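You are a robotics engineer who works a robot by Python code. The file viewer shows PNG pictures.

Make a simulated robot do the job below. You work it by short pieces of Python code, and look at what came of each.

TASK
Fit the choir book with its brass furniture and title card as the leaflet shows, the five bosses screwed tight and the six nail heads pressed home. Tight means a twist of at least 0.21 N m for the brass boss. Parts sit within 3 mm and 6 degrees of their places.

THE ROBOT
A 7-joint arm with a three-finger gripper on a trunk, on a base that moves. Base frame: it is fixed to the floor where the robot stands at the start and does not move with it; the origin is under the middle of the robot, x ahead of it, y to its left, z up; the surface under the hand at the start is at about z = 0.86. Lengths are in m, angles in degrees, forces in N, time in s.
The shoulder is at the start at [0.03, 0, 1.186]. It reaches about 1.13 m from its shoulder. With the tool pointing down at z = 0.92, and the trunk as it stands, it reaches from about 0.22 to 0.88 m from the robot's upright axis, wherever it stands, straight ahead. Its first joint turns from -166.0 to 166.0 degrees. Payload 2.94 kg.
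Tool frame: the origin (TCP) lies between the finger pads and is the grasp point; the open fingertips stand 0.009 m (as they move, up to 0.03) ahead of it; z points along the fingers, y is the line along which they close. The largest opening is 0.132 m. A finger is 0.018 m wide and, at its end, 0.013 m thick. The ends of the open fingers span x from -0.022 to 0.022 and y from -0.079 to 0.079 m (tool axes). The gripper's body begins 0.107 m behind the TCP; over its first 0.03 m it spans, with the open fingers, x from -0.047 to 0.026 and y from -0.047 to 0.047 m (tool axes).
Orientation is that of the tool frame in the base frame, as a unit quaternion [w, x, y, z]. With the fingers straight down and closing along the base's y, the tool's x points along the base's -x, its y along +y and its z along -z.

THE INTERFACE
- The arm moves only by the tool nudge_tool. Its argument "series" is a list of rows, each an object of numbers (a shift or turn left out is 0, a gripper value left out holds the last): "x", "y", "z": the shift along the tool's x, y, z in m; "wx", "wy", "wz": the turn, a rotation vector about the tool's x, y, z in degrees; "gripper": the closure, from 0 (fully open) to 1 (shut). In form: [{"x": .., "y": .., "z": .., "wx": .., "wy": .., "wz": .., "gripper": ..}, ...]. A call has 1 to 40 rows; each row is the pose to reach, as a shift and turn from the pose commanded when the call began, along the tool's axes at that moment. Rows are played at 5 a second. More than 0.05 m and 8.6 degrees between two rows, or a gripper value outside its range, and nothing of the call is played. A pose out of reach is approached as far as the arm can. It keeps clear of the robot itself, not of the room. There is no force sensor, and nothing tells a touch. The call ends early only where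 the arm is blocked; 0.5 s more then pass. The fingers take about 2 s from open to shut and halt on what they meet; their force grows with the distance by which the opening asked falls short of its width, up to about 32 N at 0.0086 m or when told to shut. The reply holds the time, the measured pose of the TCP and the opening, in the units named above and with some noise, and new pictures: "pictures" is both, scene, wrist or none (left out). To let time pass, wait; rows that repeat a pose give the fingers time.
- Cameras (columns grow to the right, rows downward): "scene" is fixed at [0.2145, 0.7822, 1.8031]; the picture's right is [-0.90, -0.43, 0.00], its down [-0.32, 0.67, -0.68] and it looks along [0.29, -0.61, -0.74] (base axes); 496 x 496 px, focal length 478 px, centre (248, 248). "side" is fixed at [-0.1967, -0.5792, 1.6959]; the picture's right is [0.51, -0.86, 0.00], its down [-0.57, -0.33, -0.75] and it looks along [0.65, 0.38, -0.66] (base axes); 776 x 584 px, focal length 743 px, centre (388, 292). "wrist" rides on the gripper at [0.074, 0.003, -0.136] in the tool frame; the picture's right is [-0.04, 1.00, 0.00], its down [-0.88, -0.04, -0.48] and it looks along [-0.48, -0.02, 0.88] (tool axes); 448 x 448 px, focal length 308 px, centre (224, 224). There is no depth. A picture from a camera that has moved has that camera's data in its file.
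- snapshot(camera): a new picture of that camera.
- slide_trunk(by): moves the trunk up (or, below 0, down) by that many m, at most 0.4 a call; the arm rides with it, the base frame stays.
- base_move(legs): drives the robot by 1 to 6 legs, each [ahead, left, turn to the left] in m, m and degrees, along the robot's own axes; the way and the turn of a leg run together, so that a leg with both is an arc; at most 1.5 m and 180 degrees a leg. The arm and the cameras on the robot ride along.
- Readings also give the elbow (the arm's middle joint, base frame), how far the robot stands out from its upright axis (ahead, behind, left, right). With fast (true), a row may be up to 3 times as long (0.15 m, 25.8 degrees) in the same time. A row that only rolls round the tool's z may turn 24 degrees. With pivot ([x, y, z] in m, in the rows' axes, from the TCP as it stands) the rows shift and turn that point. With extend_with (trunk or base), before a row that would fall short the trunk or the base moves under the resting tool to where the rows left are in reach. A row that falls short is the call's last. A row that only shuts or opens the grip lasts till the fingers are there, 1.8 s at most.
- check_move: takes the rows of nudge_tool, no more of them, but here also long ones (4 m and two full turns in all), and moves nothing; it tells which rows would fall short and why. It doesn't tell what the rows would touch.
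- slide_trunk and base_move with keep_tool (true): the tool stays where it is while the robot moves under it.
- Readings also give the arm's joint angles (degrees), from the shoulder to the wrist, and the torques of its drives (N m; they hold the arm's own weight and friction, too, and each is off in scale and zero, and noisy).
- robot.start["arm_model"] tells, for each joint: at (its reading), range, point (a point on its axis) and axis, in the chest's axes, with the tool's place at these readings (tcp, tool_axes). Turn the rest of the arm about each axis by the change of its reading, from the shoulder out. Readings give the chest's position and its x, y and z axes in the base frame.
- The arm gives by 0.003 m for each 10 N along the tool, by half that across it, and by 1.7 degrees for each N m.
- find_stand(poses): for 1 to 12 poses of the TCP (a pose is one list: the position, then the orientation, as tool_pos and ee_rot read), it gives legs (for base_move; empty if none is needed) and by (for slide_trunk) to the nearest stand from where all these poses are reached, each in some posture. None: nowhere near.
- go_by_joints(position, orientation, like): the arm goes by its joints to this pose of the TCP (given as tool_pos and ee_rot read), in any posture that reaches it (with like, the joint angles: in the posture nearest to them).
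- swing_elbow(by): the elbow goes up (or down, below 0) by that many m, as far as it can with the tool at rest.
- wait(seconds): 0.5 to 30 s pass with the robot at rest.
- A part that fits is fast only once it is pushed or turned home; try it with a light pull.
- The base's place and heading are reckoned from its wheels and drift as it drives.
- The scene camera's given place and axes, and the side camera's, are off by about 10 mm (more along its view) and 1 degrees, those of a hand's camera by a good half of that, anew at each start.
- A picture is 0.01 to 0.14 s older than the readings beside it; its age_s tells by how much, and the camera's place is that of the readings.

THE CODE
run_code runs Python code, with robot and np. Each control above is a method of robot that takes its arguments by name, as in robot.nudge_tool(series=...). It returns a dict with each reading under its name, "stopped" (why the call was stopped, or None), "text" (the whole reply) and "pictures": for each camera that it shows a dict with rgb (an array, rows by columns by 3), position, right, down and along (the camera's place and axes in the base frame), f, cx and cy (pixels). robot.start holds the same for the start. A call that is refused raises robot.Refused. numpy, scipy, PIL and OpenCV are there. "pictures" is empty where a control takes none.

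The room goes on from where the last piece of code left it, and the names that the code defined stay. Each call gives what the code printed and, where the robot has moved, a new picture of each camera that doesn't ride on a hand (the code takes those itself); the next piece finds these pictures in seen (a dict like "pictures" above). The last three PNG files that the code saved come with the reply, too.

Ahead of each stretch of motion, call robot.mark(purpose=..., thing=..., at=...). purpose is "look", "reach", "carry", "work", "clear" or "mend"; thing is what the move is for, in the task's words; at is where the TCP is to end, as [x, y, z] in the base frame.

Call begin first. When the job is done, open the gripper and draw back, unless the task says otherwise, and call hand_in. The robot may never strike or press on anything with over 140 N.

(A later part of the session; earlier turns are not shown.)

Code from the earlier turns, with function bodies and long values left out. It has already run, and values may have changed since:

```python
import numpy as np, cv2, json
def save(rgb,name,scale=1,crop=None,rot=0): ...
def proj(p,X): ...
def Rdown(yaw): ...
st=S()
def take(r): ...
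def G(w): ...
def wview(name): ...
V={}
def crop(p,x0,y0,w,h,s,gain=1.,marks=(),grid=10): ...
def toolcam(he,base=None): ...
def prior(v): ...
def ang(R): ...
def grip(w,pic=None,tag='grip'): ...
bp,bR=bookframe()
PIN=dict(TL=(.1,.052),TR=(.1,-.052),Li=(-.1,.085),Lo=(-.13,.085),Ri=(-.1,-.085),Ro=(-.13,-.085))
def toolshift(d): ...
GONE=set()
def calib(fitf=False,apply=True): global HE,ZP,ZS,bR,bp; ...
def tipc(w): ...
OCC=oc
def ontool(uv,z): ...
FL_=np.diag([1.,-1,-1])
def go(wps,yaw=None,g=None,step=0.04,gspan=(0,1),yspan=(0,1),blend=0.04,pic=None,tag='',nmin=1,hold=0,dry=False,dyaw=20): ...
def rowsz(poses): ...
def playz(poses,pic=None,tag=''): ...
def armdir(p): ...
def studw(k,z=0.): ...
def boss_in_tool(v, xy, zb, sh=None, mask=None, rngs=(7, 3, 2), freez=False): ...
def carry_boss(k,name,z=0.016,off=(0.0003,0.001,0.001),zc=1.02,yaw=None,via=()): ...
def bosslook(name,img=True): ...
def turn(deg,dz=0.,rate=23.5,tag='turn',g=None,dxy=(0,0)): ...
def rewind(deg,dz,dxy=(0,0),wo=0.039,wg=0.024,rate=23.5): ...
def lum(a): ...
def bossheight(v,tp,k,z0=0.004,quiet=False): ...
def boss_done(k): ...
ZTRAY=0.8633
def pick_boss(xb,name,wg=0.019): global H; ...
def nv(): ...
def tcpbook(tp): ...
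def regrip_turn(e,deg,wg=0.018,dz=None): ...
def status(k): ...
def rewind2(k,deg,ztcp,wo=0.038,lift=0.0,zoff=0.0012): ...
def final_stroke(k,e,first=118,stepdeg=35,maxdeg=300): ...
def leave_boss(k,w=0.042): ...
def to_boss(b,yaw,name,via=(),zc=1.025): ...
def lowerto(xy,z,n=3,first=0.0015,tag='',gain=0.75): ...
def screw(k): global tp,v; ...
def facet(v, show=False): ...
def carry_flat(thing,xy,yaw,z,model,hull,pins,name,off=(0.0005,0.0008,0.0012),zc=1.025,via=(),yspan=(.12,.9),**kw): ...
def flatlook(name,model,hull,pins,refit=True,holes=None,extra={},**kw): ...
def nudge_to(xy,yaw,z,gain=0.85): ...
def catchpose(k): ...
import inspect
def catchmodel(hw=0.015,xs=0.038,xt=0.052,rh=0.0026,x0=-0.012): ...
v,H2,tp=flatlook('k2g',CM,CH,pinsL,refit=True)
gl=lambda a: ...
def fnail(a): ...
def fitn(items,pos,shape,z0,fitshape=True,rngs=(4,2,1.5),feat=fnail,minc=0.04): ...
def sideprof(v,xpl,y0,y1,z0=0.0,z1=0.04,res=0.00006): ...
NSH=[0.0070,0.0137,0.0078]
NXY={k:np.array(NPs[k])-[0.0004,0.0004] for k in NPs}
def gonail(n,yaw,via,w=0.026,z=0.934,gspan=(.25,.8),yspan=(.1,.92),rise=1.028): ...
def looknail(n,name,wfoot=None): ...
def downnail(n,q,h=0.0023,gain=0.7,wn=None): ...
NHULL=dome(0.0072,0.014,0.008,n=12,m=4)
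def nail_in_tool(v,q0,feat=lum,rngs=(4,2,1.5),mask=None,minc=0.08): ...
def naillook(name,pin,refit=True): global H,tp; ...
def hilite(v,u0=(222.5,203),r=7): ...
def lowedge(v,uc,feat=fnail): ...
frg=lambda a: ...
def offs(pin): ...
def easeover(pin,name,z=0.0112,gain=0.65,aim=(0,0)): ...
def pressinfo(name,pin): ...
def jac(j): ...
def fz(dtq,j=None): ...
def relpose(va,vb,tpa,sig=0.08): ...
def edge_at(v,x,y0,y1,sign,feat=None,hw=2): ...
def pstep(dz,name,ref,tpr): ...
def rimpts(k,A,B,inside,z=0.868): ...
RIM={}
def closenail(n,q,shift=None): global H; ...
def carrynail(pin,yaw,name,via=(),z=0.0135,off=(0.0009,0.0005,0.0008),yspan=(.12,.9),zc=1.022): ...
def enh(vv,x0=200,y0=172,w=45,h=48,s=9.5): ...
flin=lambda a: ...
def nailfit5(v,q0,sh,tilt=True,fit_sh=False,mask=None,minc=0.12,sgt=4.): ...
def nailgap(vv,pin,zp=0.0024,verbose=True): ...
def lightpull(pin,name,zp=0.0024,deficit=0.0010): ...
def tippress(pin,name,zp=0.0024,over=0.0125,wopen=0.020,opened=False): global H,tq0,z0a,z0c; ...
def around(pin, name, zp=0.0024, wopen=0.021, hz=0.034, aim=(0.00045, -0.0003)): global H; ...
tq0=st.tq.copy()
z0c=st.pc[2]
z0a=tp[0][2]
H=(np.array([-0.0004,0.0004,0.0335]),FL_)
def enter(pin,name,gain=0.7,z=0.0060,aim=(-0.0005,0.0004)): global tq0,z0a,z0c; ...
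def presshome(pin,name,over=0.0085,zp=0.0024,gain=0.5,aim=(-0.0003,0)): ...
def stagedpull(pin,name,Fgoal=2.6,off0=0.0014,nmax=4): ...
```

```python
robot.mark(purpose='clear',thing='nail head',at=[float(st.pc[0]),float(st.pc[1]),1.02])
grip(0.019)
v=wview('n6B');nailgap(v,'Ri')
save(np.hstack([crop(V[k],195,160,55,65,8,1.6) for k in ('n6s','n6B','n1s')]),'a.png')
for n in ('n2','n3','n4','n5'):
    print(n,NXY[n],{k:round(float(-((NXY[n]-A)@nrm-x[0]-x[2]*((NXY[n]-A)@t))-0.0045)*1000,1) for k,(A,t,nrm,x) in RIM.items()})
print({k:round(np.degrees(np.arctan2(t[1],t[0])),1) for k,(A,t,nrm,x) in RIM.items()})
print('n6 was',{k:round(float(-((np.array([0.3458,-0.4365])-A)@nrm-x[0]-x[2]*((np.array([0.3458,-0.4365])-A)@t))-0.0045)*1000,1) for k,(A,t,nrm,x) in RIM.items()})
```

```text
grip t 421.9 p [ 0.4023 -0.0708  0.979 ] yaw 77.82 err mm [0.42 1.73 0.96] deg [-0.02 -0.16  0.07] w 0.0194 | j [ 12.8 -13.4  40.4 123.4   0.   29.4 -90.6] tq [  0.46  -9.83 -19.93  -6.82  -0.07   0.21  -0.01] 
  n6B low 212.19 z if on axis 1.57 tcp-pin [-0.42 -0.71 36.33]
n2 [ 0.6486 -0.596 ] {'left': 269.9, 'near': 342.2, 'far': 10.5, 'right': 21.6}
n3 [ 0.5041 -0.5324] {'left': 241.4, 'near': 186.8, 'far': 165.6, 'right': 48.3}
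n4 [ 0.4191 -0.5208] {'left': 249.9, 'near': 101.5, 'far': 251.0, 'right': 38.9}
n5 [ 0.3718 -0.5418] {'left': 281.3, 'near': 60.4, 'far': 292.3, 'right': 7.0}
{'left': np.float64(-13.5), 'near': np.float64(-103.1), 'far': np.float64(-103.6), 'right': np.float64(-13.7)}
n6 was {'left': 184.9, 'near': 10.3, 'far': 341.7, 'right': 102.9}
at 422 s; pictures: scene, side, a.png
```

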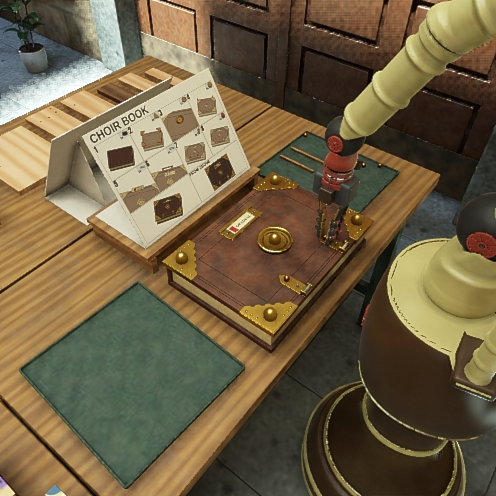

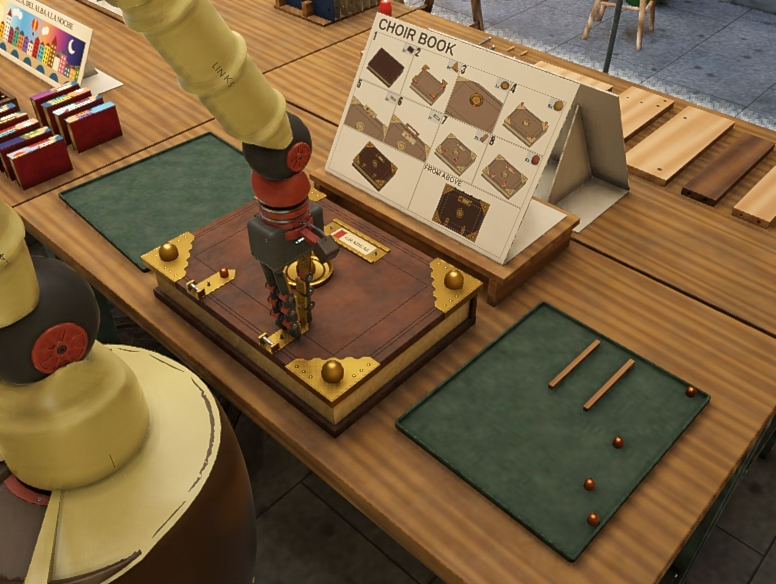

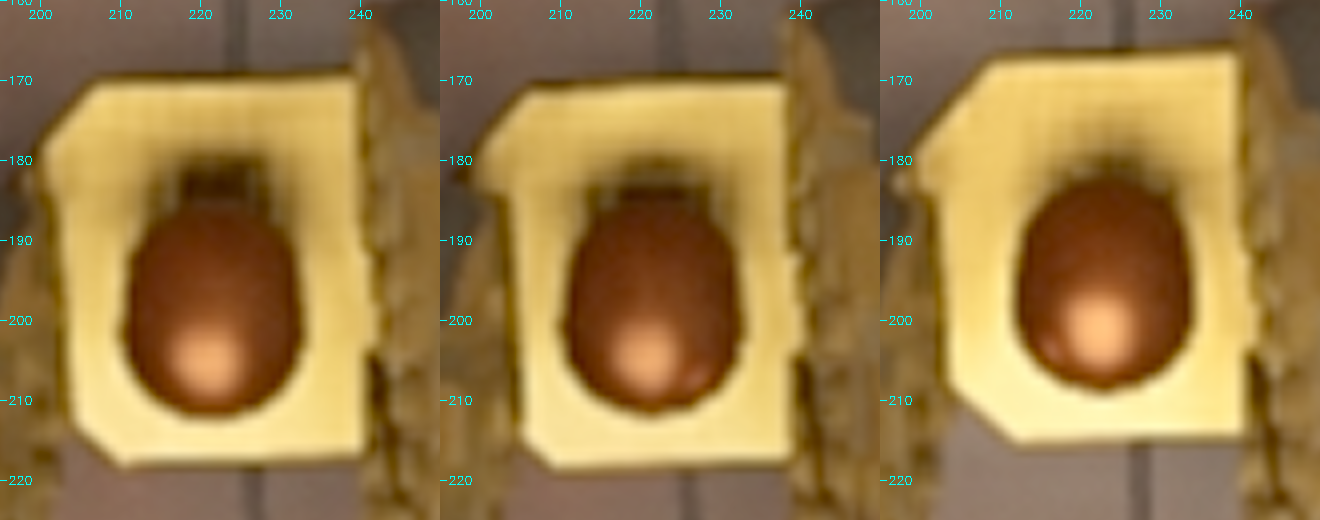

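```python
GONE.add('pRi');OCC.append(NHULL+[*PIN['Ri'],0.0024])
v,q=gonail('n5',166.3,[np.r_[0.385,-0.36,1.022]],w=0.019,z=0.930,yspan=(.12,.92))
```

```text
t 424.2 p [ 0.3872 -0.334   1.0224] yaw 124.97 err mm [ 16.02 208.63  92.4 ] deg [  0.03   0.23 -41.33] w 0.0194 | j [  47.7   -1.4   34.1  106.6    0.1   40.6 -172.9] tq [  0.84 -14.88 -23.04  -8.65  -0.07  -0.04  -0.02] 
 nails n 0 med nan shape [ 7.  13.7  7.8]
nail [ 0.3718 -0.5418] in tool [160.78 131.5  159.14] tips above tray 126.9
at 424 s; pictures: scene, side, a.png
```

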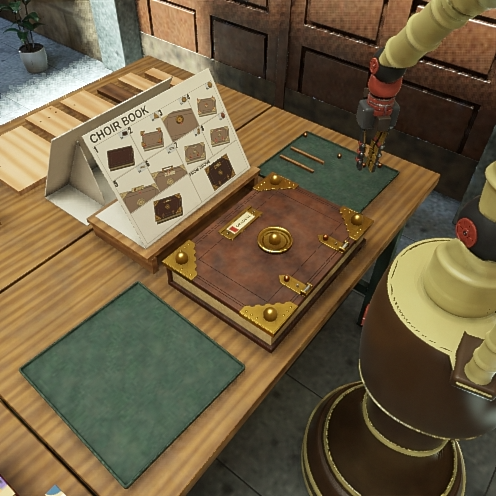

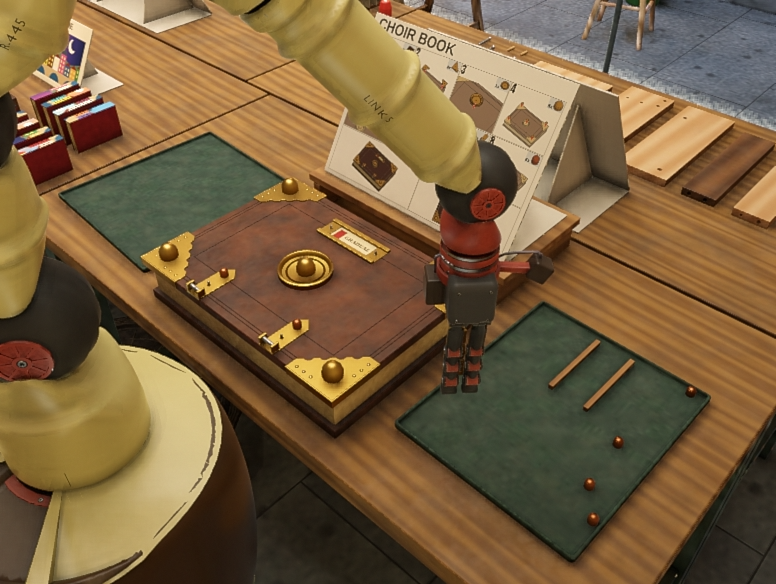

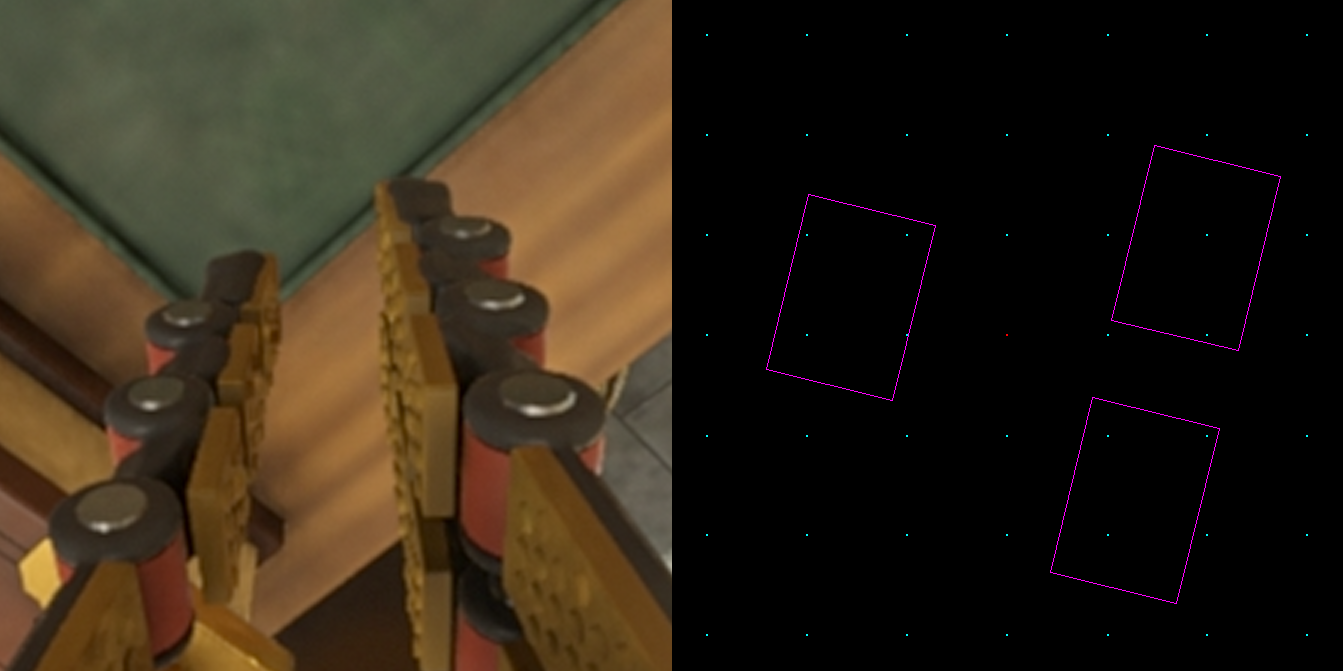

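```python
r=st.log[-1][3];print(r['text'][:900]);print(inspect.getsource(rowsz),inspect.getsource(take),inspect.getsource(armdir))
print(st.p,st.R, prior(V['n5a'])[0], ang(prior(V['n5a'])[1]))
```

```text
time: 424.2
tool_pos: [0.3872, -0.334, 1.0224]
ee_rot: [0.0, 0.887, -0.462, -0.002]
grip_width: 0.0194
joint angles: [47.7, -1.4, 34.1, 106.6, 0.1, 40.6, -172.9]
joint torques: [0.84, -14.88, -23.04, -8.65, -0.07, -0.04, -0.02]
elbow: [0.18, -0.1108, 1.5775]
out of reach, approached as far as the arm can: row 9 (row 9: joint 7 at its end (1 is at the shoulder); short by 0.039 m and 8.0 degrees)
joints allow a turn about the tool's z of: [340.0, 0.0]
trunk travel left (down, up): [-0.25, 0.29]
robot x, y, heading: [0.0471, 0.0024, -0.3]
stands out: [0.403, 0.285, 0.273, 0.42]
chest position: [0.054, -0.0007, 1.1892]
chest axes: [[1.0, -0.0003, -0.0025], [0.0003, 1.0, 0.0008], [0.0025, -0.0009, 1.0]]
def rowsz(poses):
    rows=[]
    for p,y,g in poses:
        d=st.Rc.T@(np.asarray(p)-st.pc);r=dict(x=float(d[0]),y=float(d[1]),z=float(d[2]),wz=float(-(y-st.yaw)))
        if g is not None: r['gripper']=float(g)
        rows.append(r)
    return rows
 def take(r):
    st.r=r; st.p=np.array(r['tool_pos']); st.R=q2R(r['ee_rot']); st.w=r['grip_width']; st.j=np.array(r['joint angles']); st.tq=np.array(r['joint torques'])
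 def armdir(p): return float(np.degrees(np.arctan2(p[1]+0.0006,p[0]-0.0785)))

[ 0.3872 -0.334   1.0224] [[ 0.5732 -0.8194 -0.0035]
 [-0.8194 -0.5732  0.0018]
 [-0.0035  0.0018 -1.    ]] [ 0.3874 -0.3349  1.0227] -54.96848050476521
at 424 s; pictures: none, as the robot has not moved
```

```python
for wz in (0,1.0,3.0,-1.5,-4): print(wz,robot.check_move(series=[dict(wz=wz)])['text'][:200])
```

```text
0 every row is in reach
1.0 every row is in reach
3.0 every row is in reach
-1.5 every row is in reach
-4 would fall short: row 1 (row 1: joint 7 at its end (1 is at the shoulder); short by 0.001 m and 4.0 degrees; the last pose is in reach with the trunk moved by 0.2 m; with extend_with the robot looks f
at 424 s; pictures: scene, side
```

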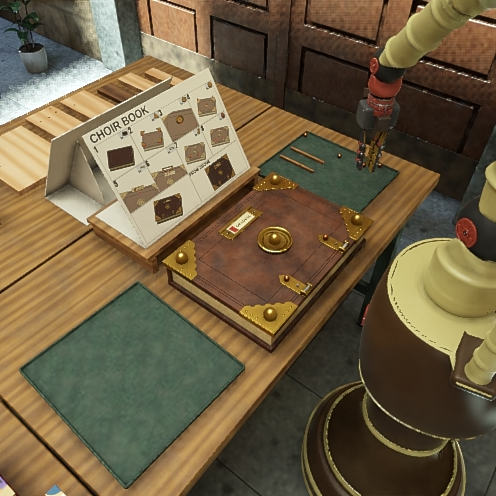

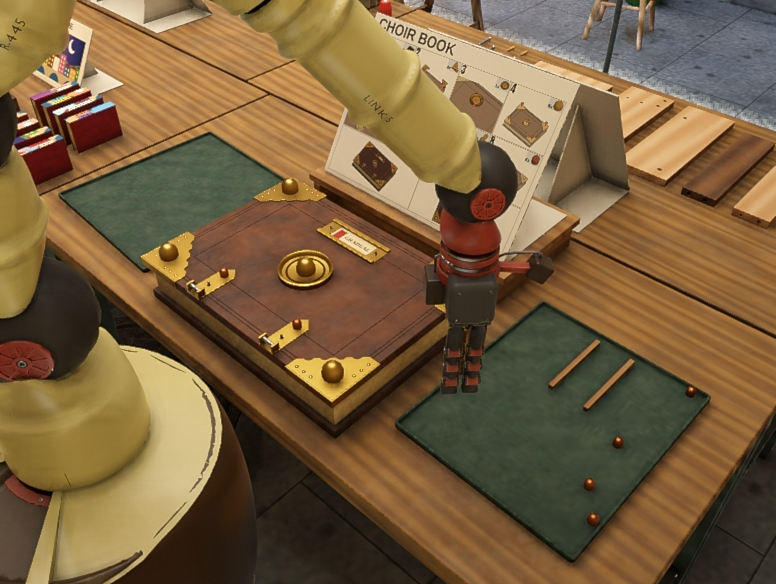

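```python
st.pc=st.p-[0.0004,0.0,0.0010];st.yaw=124.97;st.Rc=Rdown(st.yaw)
xy=NXY['n5'];t=np.r_[xy-[0.0006,0.0008],0.932]
robot.mark(purpose='reach',thing='nail head',at=[float(xy[0]),float(xy[1]),0.903])
w_=[np.r_[t[:2]+[0.003,0.03],0.985],t]
print(go(w_,yaw=-13.7,step=0.045,yspan=(0,.97),blend=0.04,dyaw=8.3,dry=True))
go(w_,yaw=-13.7,step=0.045,yspan=(0,.97),blend=0.04,dyaw=8.3)
v,q=looknail('n5','n5a')
```

```text
every row is in reach
 t 429.2 p [ 0.371  -0.5427  0.9341] yaw -13.55 err mm [-0.18 -0.07  2.1 ] deg [-0.11  0.01  0.15] w 0.0194 | j [ 61.8  24.7  31.4  81.6   0.   42.  -48.3] tq [  0.26 -25.07 -27.17  -8.32   0.02   0.07   0.01] 
 nails n 36 med 0.30 shape [ 7.  13.7  7.8]
nail [ 0.3724 -0.5416] in tool [-0.52  1.1  70.78] tips above tray 38.5
at 429 s; pictures: scene, side, a.png
```

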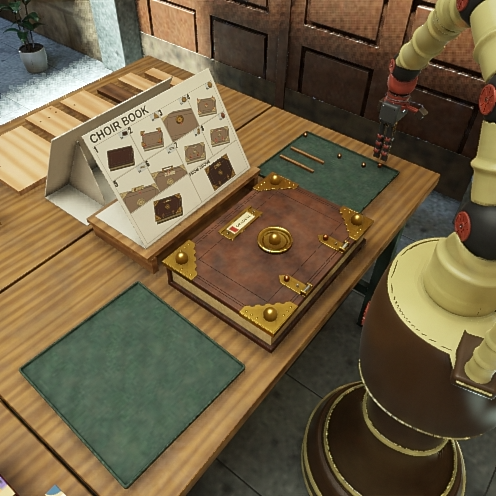

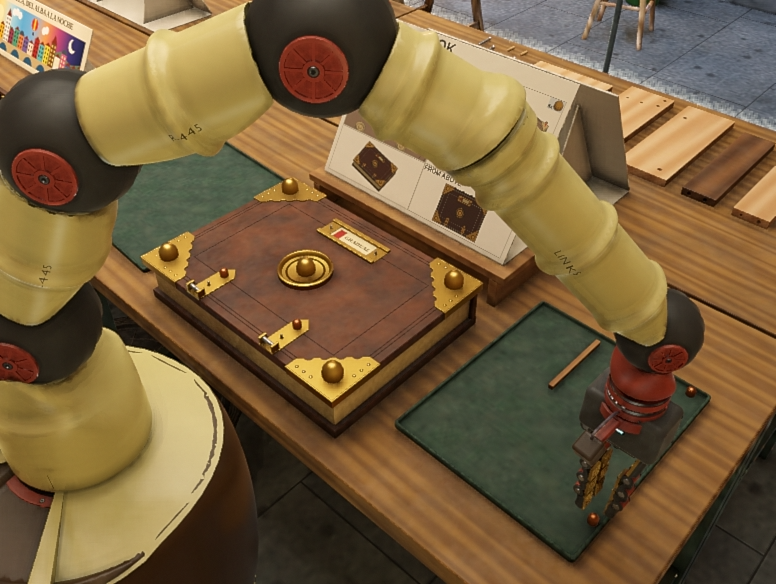

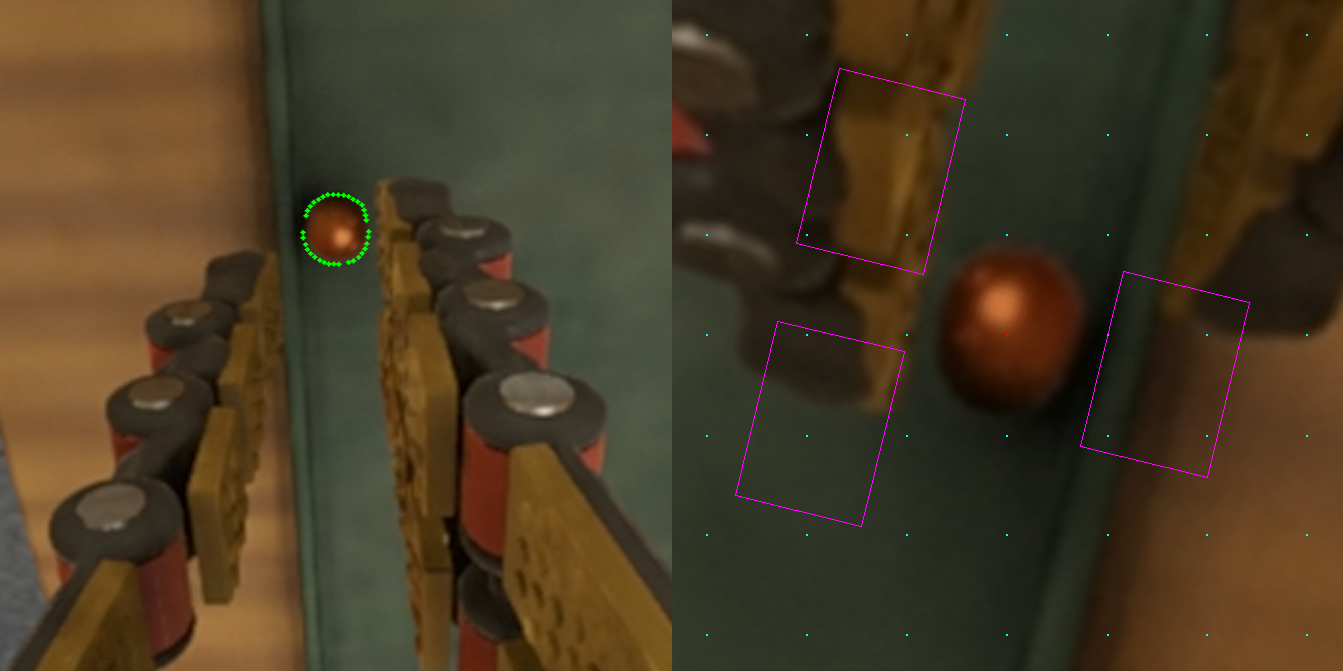

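```python
def slidenail(n,q,dxy,expect,h=0.0082):
    global tq0
    tq0=st.tq.copy();dz=q[2]-tipc(st.w)-h;c=[0.5*(q[0]+0.0005),0.5*(q[1]-0.0003)]
    a=toolshift([*c,0.55*dz]);b=toolshift([*c,0.9*dz]);b2=toolshift([*c,dz]);dy=st.Rc@np.r_[dxy,0]
    robot.mark(purpose='work',thing='nail head',at=[float(x) for x in b2+dy])
    playz([(a,st.yaw,None),(b,st.yaw,None),(b2,st.yaw,None)]+[(b2+dy*f,st.yaw,None) for f in (0.2,0.42,0.66,0.88,1.0)],tag='slide');print(np.round(fz(st.tq-tq0),1))
    NXY[n]=(prior(wview('tmp'))[0]+st.Rc@np.r_[expect,0])[:2]
    return looknail(n,n+'b')
v,q=slidenail('n5',q,(0,0.0205),(-0.0005,-0.0035))
```

```text
slide t 431.1 p [ 0.3769 -0.5232  0.9057] yaw -13.44 err mm [ 0.75 -0.88  4.01] deg [-0.23  0.03  0.26] w 0.0194 | j [ 60.4  25.   33.4  83.1  -0.3  38.  -46.7] tq [ -0.23 -21.89 -22.92  -6.14   0.17   0.6   -0.04] 
[-0.   1.7 -5.4]
 nails n 19 med 0.31 shape [ 7.  13.7  7.8]
nail [ 0.3756 -0.53  ] in tool [ 0.06 -6.47 42.69] tips above tray 10.4
at 431 s; pictures: scene, side, a.png
```

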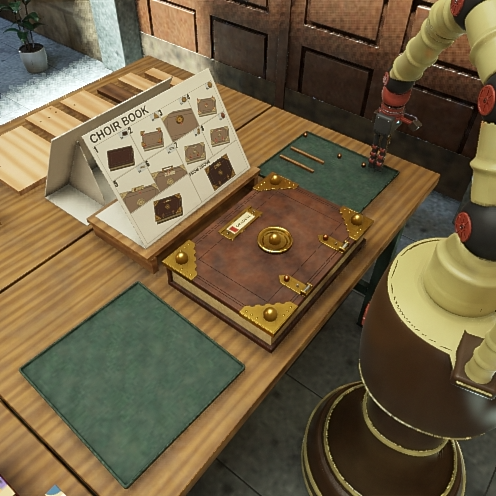

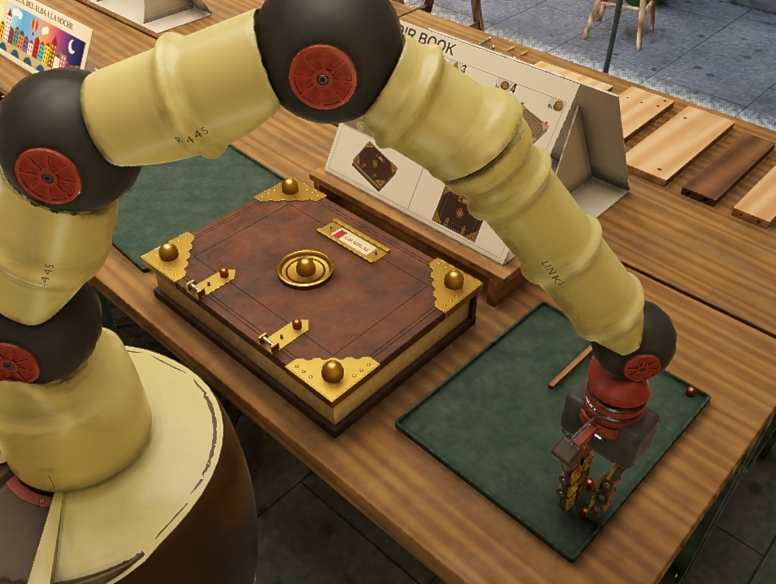

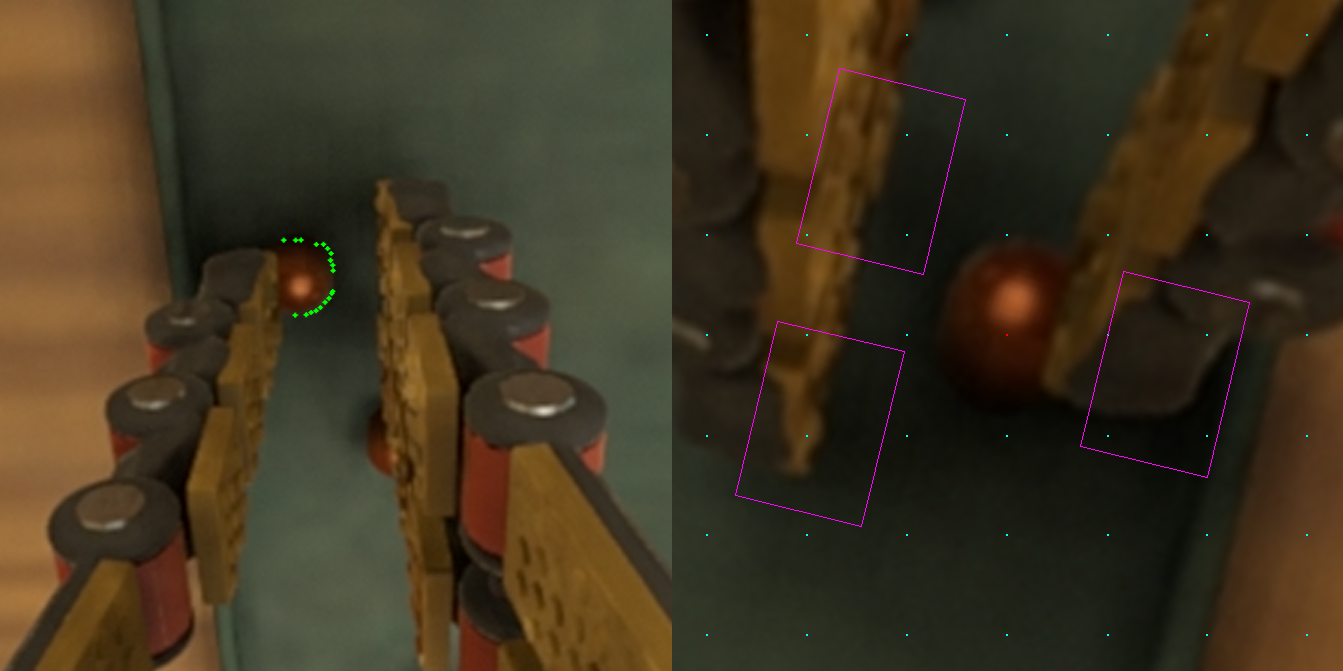

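```python
a=toolshift([0,-0.001,-0.0028]);b=toolshift([0.0003,-0.0045,-0.0005])
robot.mark(purpose='reach',thing='nail head',at=[float(b[0]),float(b[1]),0.898])
playz([(a,st.yaw,None),(b,st.yaw,None)]);print(np.round(fz(st.tq-tq0),1))
v,q=looknail('n5','n5c')
```

```text
t 431.9 p [ 0.3763 -0.526   0.9043] yaw -13.55 err mm [1.51 0.62 2.11] deg [ 0.11 -0.01  0.15] w 0.0194 | j [ 60.7  25.3  33.2  82.8   0.   38.4 -47.2] tq [  1.24 -25.05 -27.2   -7.8    0.05   0.2   -0.08] 
[-0.4  0.5  0.3]
 nails n 26 med 0.28 shape [ 7.  13.7  7.8]
nail [ 0.3755 -0.5292] in tool [ 0.06 -3.5  41.03] tips above tray 8.8
at 432 s; pictures: scene, side, a.png
```

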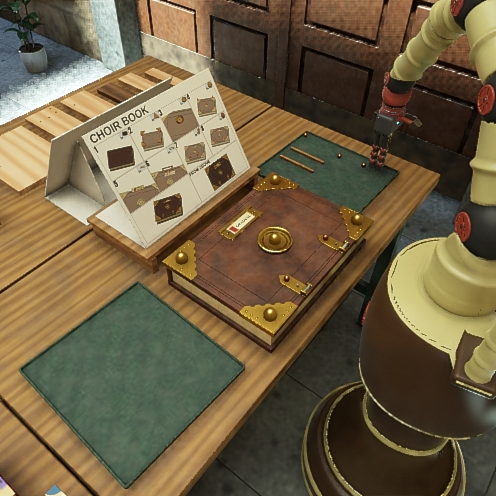

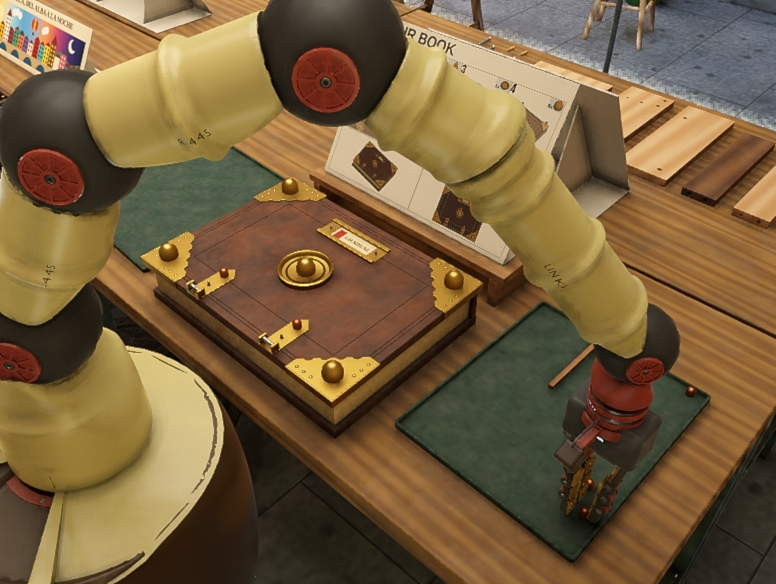

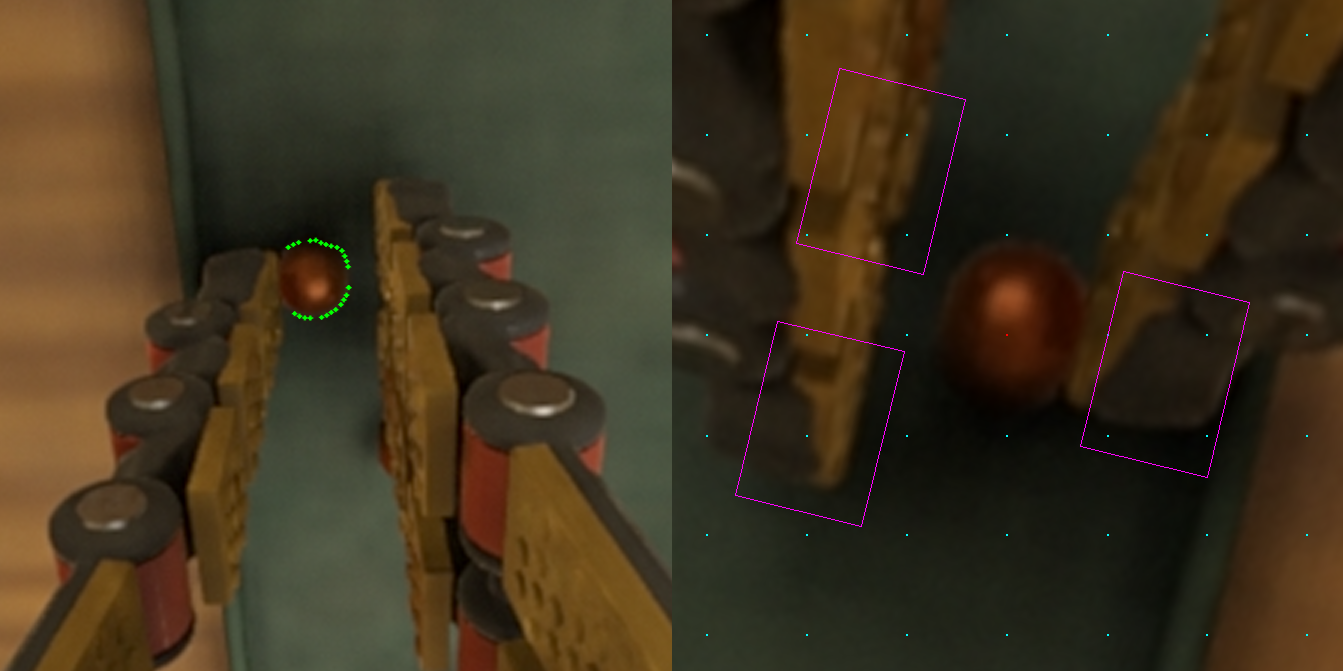

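```python
a=toolshift([0.0004,-0.0028,0.0008]);b=toolshift([0.0004,-0.0028,0.0056])
playz([(a,st.yaw,None),(b,st.yaw,None)]);print(np.round(fz(st.tq-tq0),1))
v,q=looknail('n5','n5d')
```

```text
t 432.7 p [ 0.3755 -0.5298  0.8994] yaw -13.55 err mm [ 1.76 -0.55  2.81] deg [0.   0.   0.15] w 0.0189 | j [ 61.   26.2  33.3  82.2   0.   38.1 -47.5] tq [  0.15 -24.58 -26.08  -7.61  -0.04  -0.04  -0.02] 
[-0.2 -0.1 -1.7]
 nails n 36 med 0.23 shape [ 7.  13.7  7.8]
nail [ 0.3758 -0.5288] in tool [-0.61  0.59 36.38] tips above tray 4.1
at 433 s; pictures: scene, side, a.png
```

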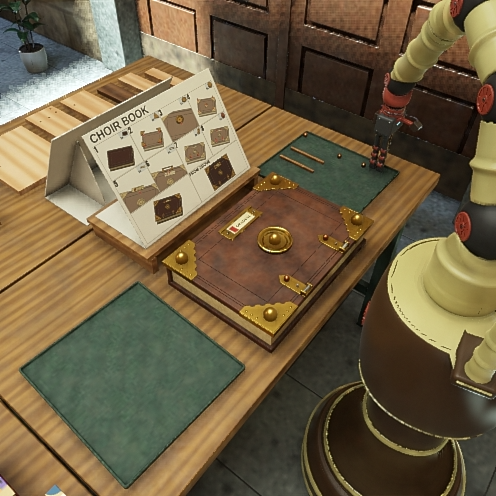

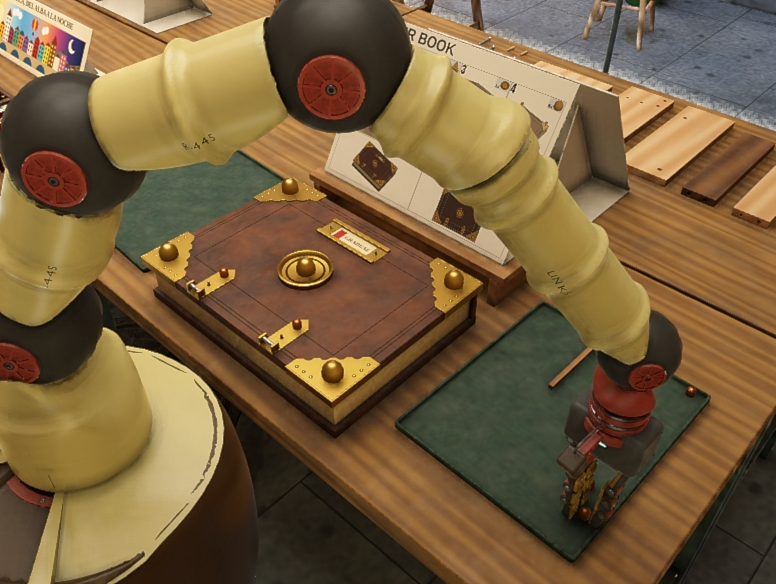

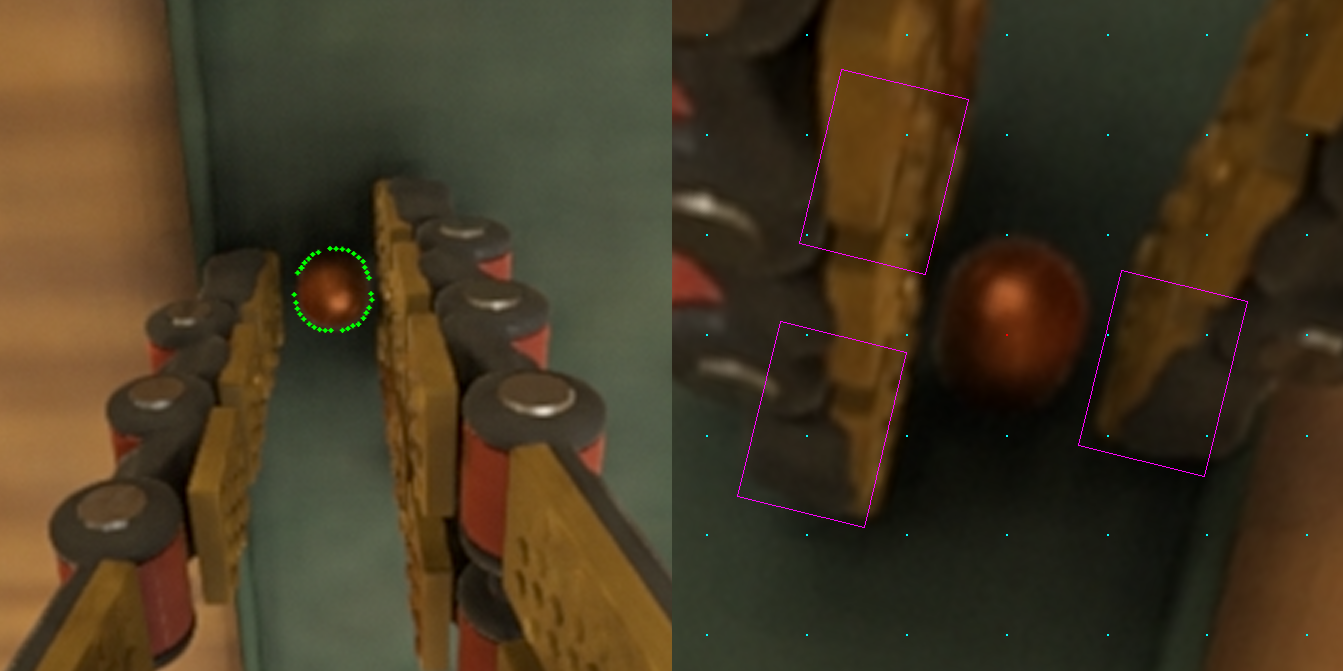

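```python
t=toolshift([0,0,0.0008])
playz([(st.pc,st.yaw,G(0.0155)),(t,st.yaw,None)]);print(np.round(fz(st.tq-tq0),1))
v,q=looknail('n5','n5e')
```

```text
t 433.5 p [ 0.3746 -0.531   0.8981] yaw -13.55 err mm [ 0.86 -1.75  2.31] deg [0.03 0.23 0.15] w 0.0153 | j [ 61.   26.3  33.3  82.1  -0.1  38.2 -47.4] tq [  0.73 -25.22 -27.07  -7.76  -0.03   0.04   0.01] 
[-0.5  0.2 -0.1]
 nails n 23 med 0.35 shape [ 7.  13.7  7.8]
nail [ 0.3757 -0.53  ] in tool [-1.09  0.29 35.39] tips above tray 3.4
at 434 s; pictures: scene, side, a.png
```

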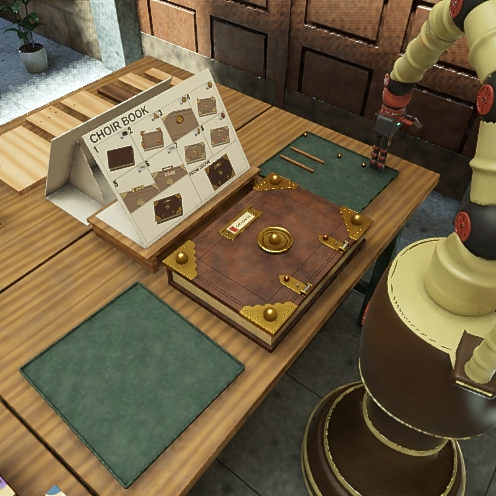

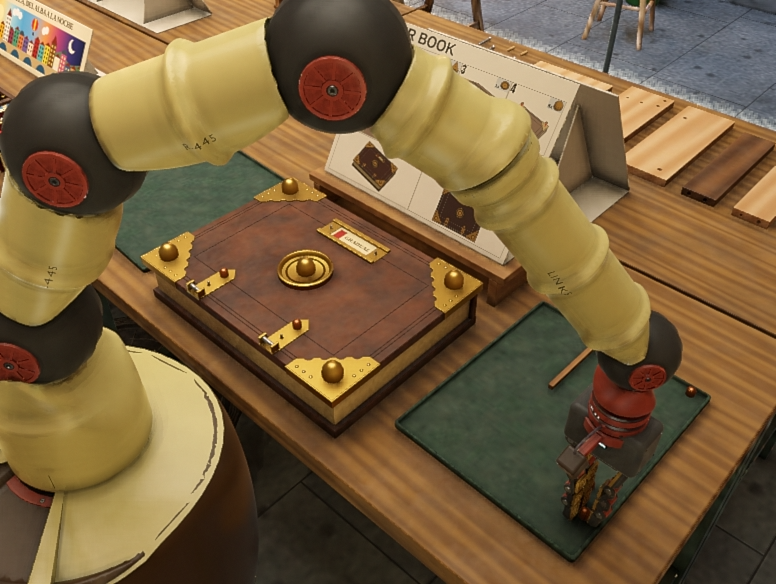

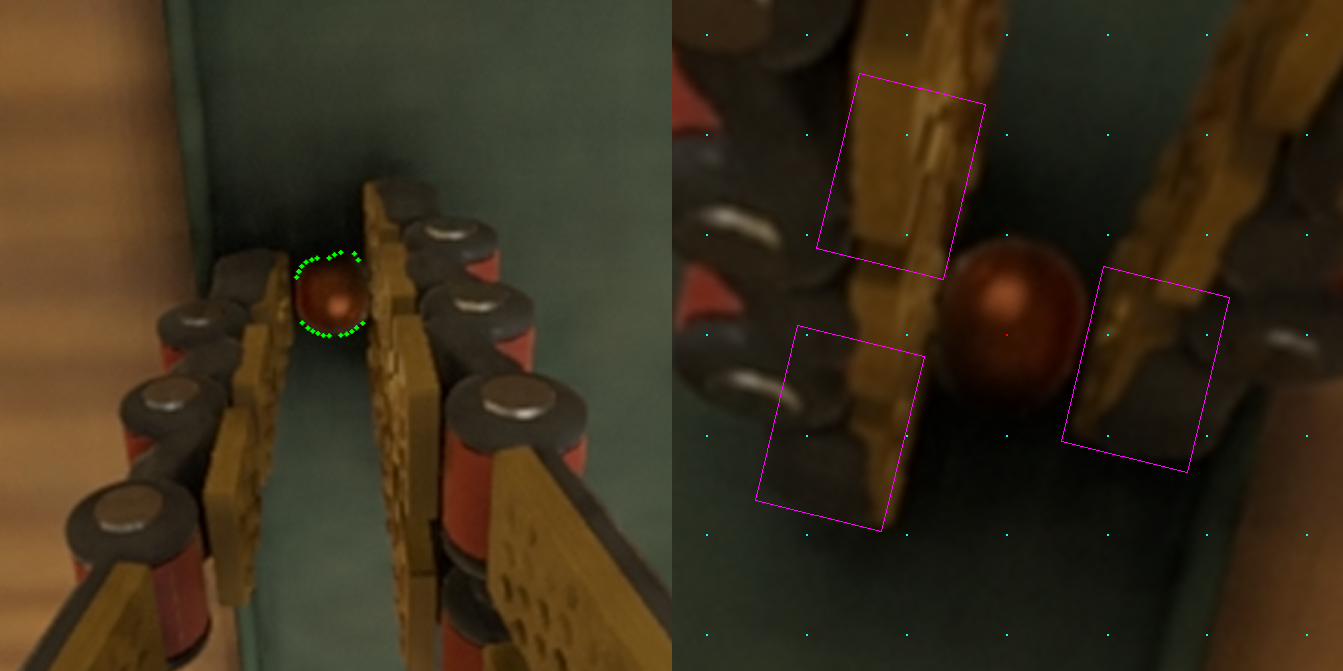

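```python
def closenail(n,q,shift=None):
    global H
    tq0=st.tq.copy();v0=wview(n+'_pre');top=proj(toolcam(HE),q-[0,0,NSH[1]]);l0=lowedge(v0,top+[0,-1.2])
    if shift is None: grip(0.0)
    else:
        t=toolshift(shift);playz([(t,st.yaw,None),(t,st.yaw,1.0)],tag='grip')
    v=wview(n+'_held');l1=lowedge(v,np.array([222.7,top[1]-1]))
    p1,R1=prior(v);zpose=(R1.T@(np.r_[p1[:2],ZTRAY]-p1))[2];zlow=0.0347-(l1-212.27)/820
    z=0.55*zlow+0.45*((zpose+q[2]-(0 if shift is None else shift[2]))/2-0.0004);x=-0.00035+(z-zlow)*(-0.00082/0.0017)
    H=(np.array([x,0.00042,z]),FL_);F=fz(st.tq-tq0)
    print('low',round(l0,2),round(l1,2),'z by low %.2f by pose %.2f'%(zlow*1000,zpose*1000),'H',np.round(H[0]*1000,2),'w',st.w,'F',np.round(F,1))
    save(np.hstack([enh(vv) for vv in (v0,v,V['n6_held'])]),'a.png')
    return 0.0120<st.w<0.0135 and abs(F[2])<3
print(closenail('n5',q))
```

```text
grip t 434.5 p [ 0.3747 -0.5292  0.8977] yaw -13.55 err mm [0.96 0.05 1.91] deg [0.03 0.23 0.15] w 0.0133 | j [ 60.9  26.4  33.3  82.   -0.2  38.3 -47.3] tq [  0.94 -24.64 -27.34  -8.11  -0.03   0.19  -0.04] 
low 211.89 212.04 z by low 34.98 by pose 34.54 H [-0.26  0.42 34.79] w 0.0133 F [-0.  -0.1  0.1]
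True
at 435 s; pictures: scene, side, a.png
```

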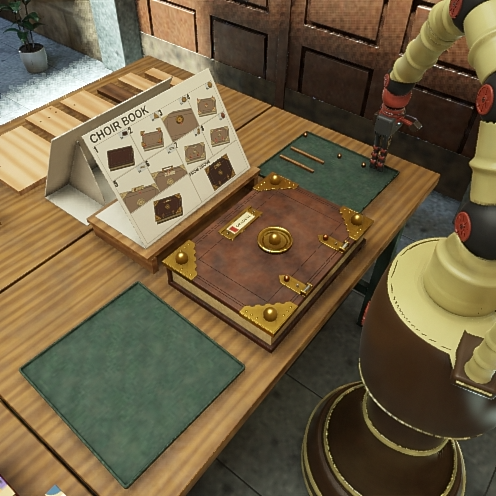

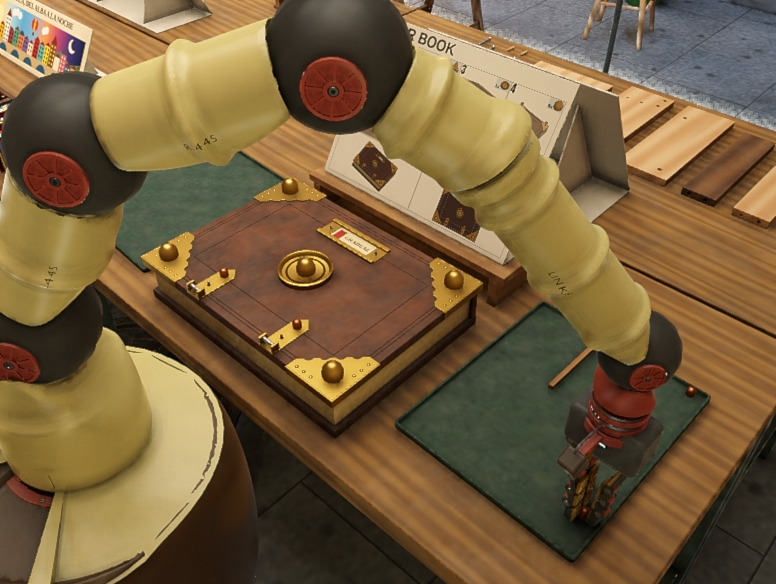

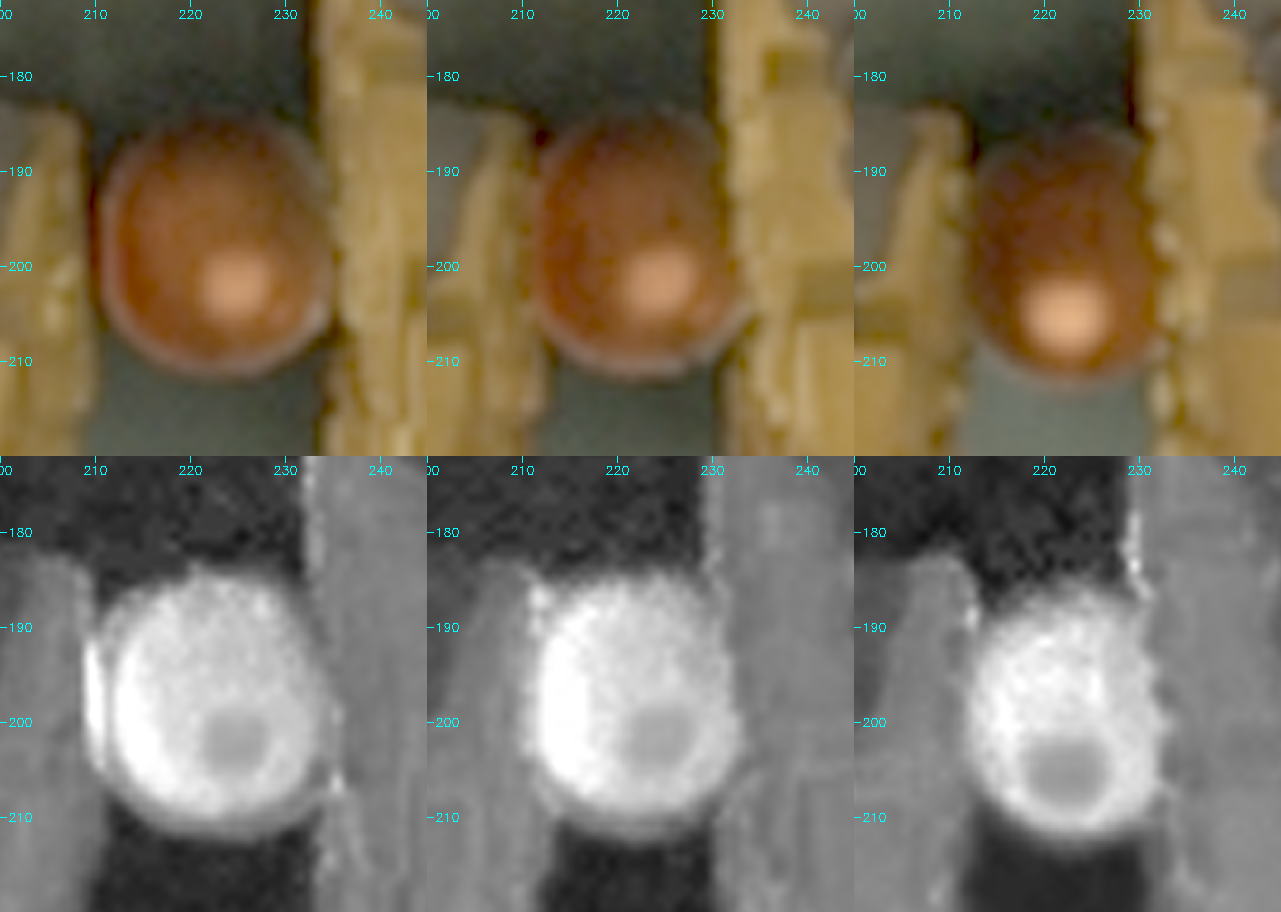

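```python
def carrynail(pin,yaw,name,via=(),z=0.0135,off=(0.0009,0.0003,0.0013),yspan=(.12,.9),zc=1.022):
    t=bp+bR@[*PIN[pin],z]-Rdown(yaw)@H[0]-off
    w_=[np.r_[st.pc[:2],zc+0.008]]+list(via)+[np.r_[t[:2],zc],t];kw=dict(yaw=yaw,step=0.044,blend=0.03,yspan=yspan,dyaw=8.3)
    chk=go(w_,dry=True,**kw);assert chk.startswith('every row'),chk
    robot.mark(purpose='carry',thing='nail head',at=[float(t[0]),float(t[1]),float(bp[2]+0.037)])
    go(w_,**kw)
    v,pb=naillook(name,pin,refit=False);print('low',edge_at(v,222.7,206,216,1));return v,pb
v,pb=carrynail('TL',-102.25,'n5f')
```

```text
t 439.6 p [0.6257 0.02   0.9925] yaw -101.77 err mm [0.2  0.59 2.52] deg [-0.07  0.09  0.48] w 0.0133 | j [ -2.   11.6  32.8  93.1  -0.2  42.4 104. ] tq [  1.81 -20.35 -26.21  -8.63  -0.08  -0.01  -0.12] 
 reg n5f n 158 med 0.11 {} -prior [ 0.17 -0.04 -0.21] [-0.05  0.08 -0.03] sd [0.16 0.59 0.24] -cmd [0.31 0.13 2.77]
nail base - pin (book) mm [-0.6  -0.41 14.97]
low 209.556639733549
at 440 s; pictures: scene, side, b.png
```

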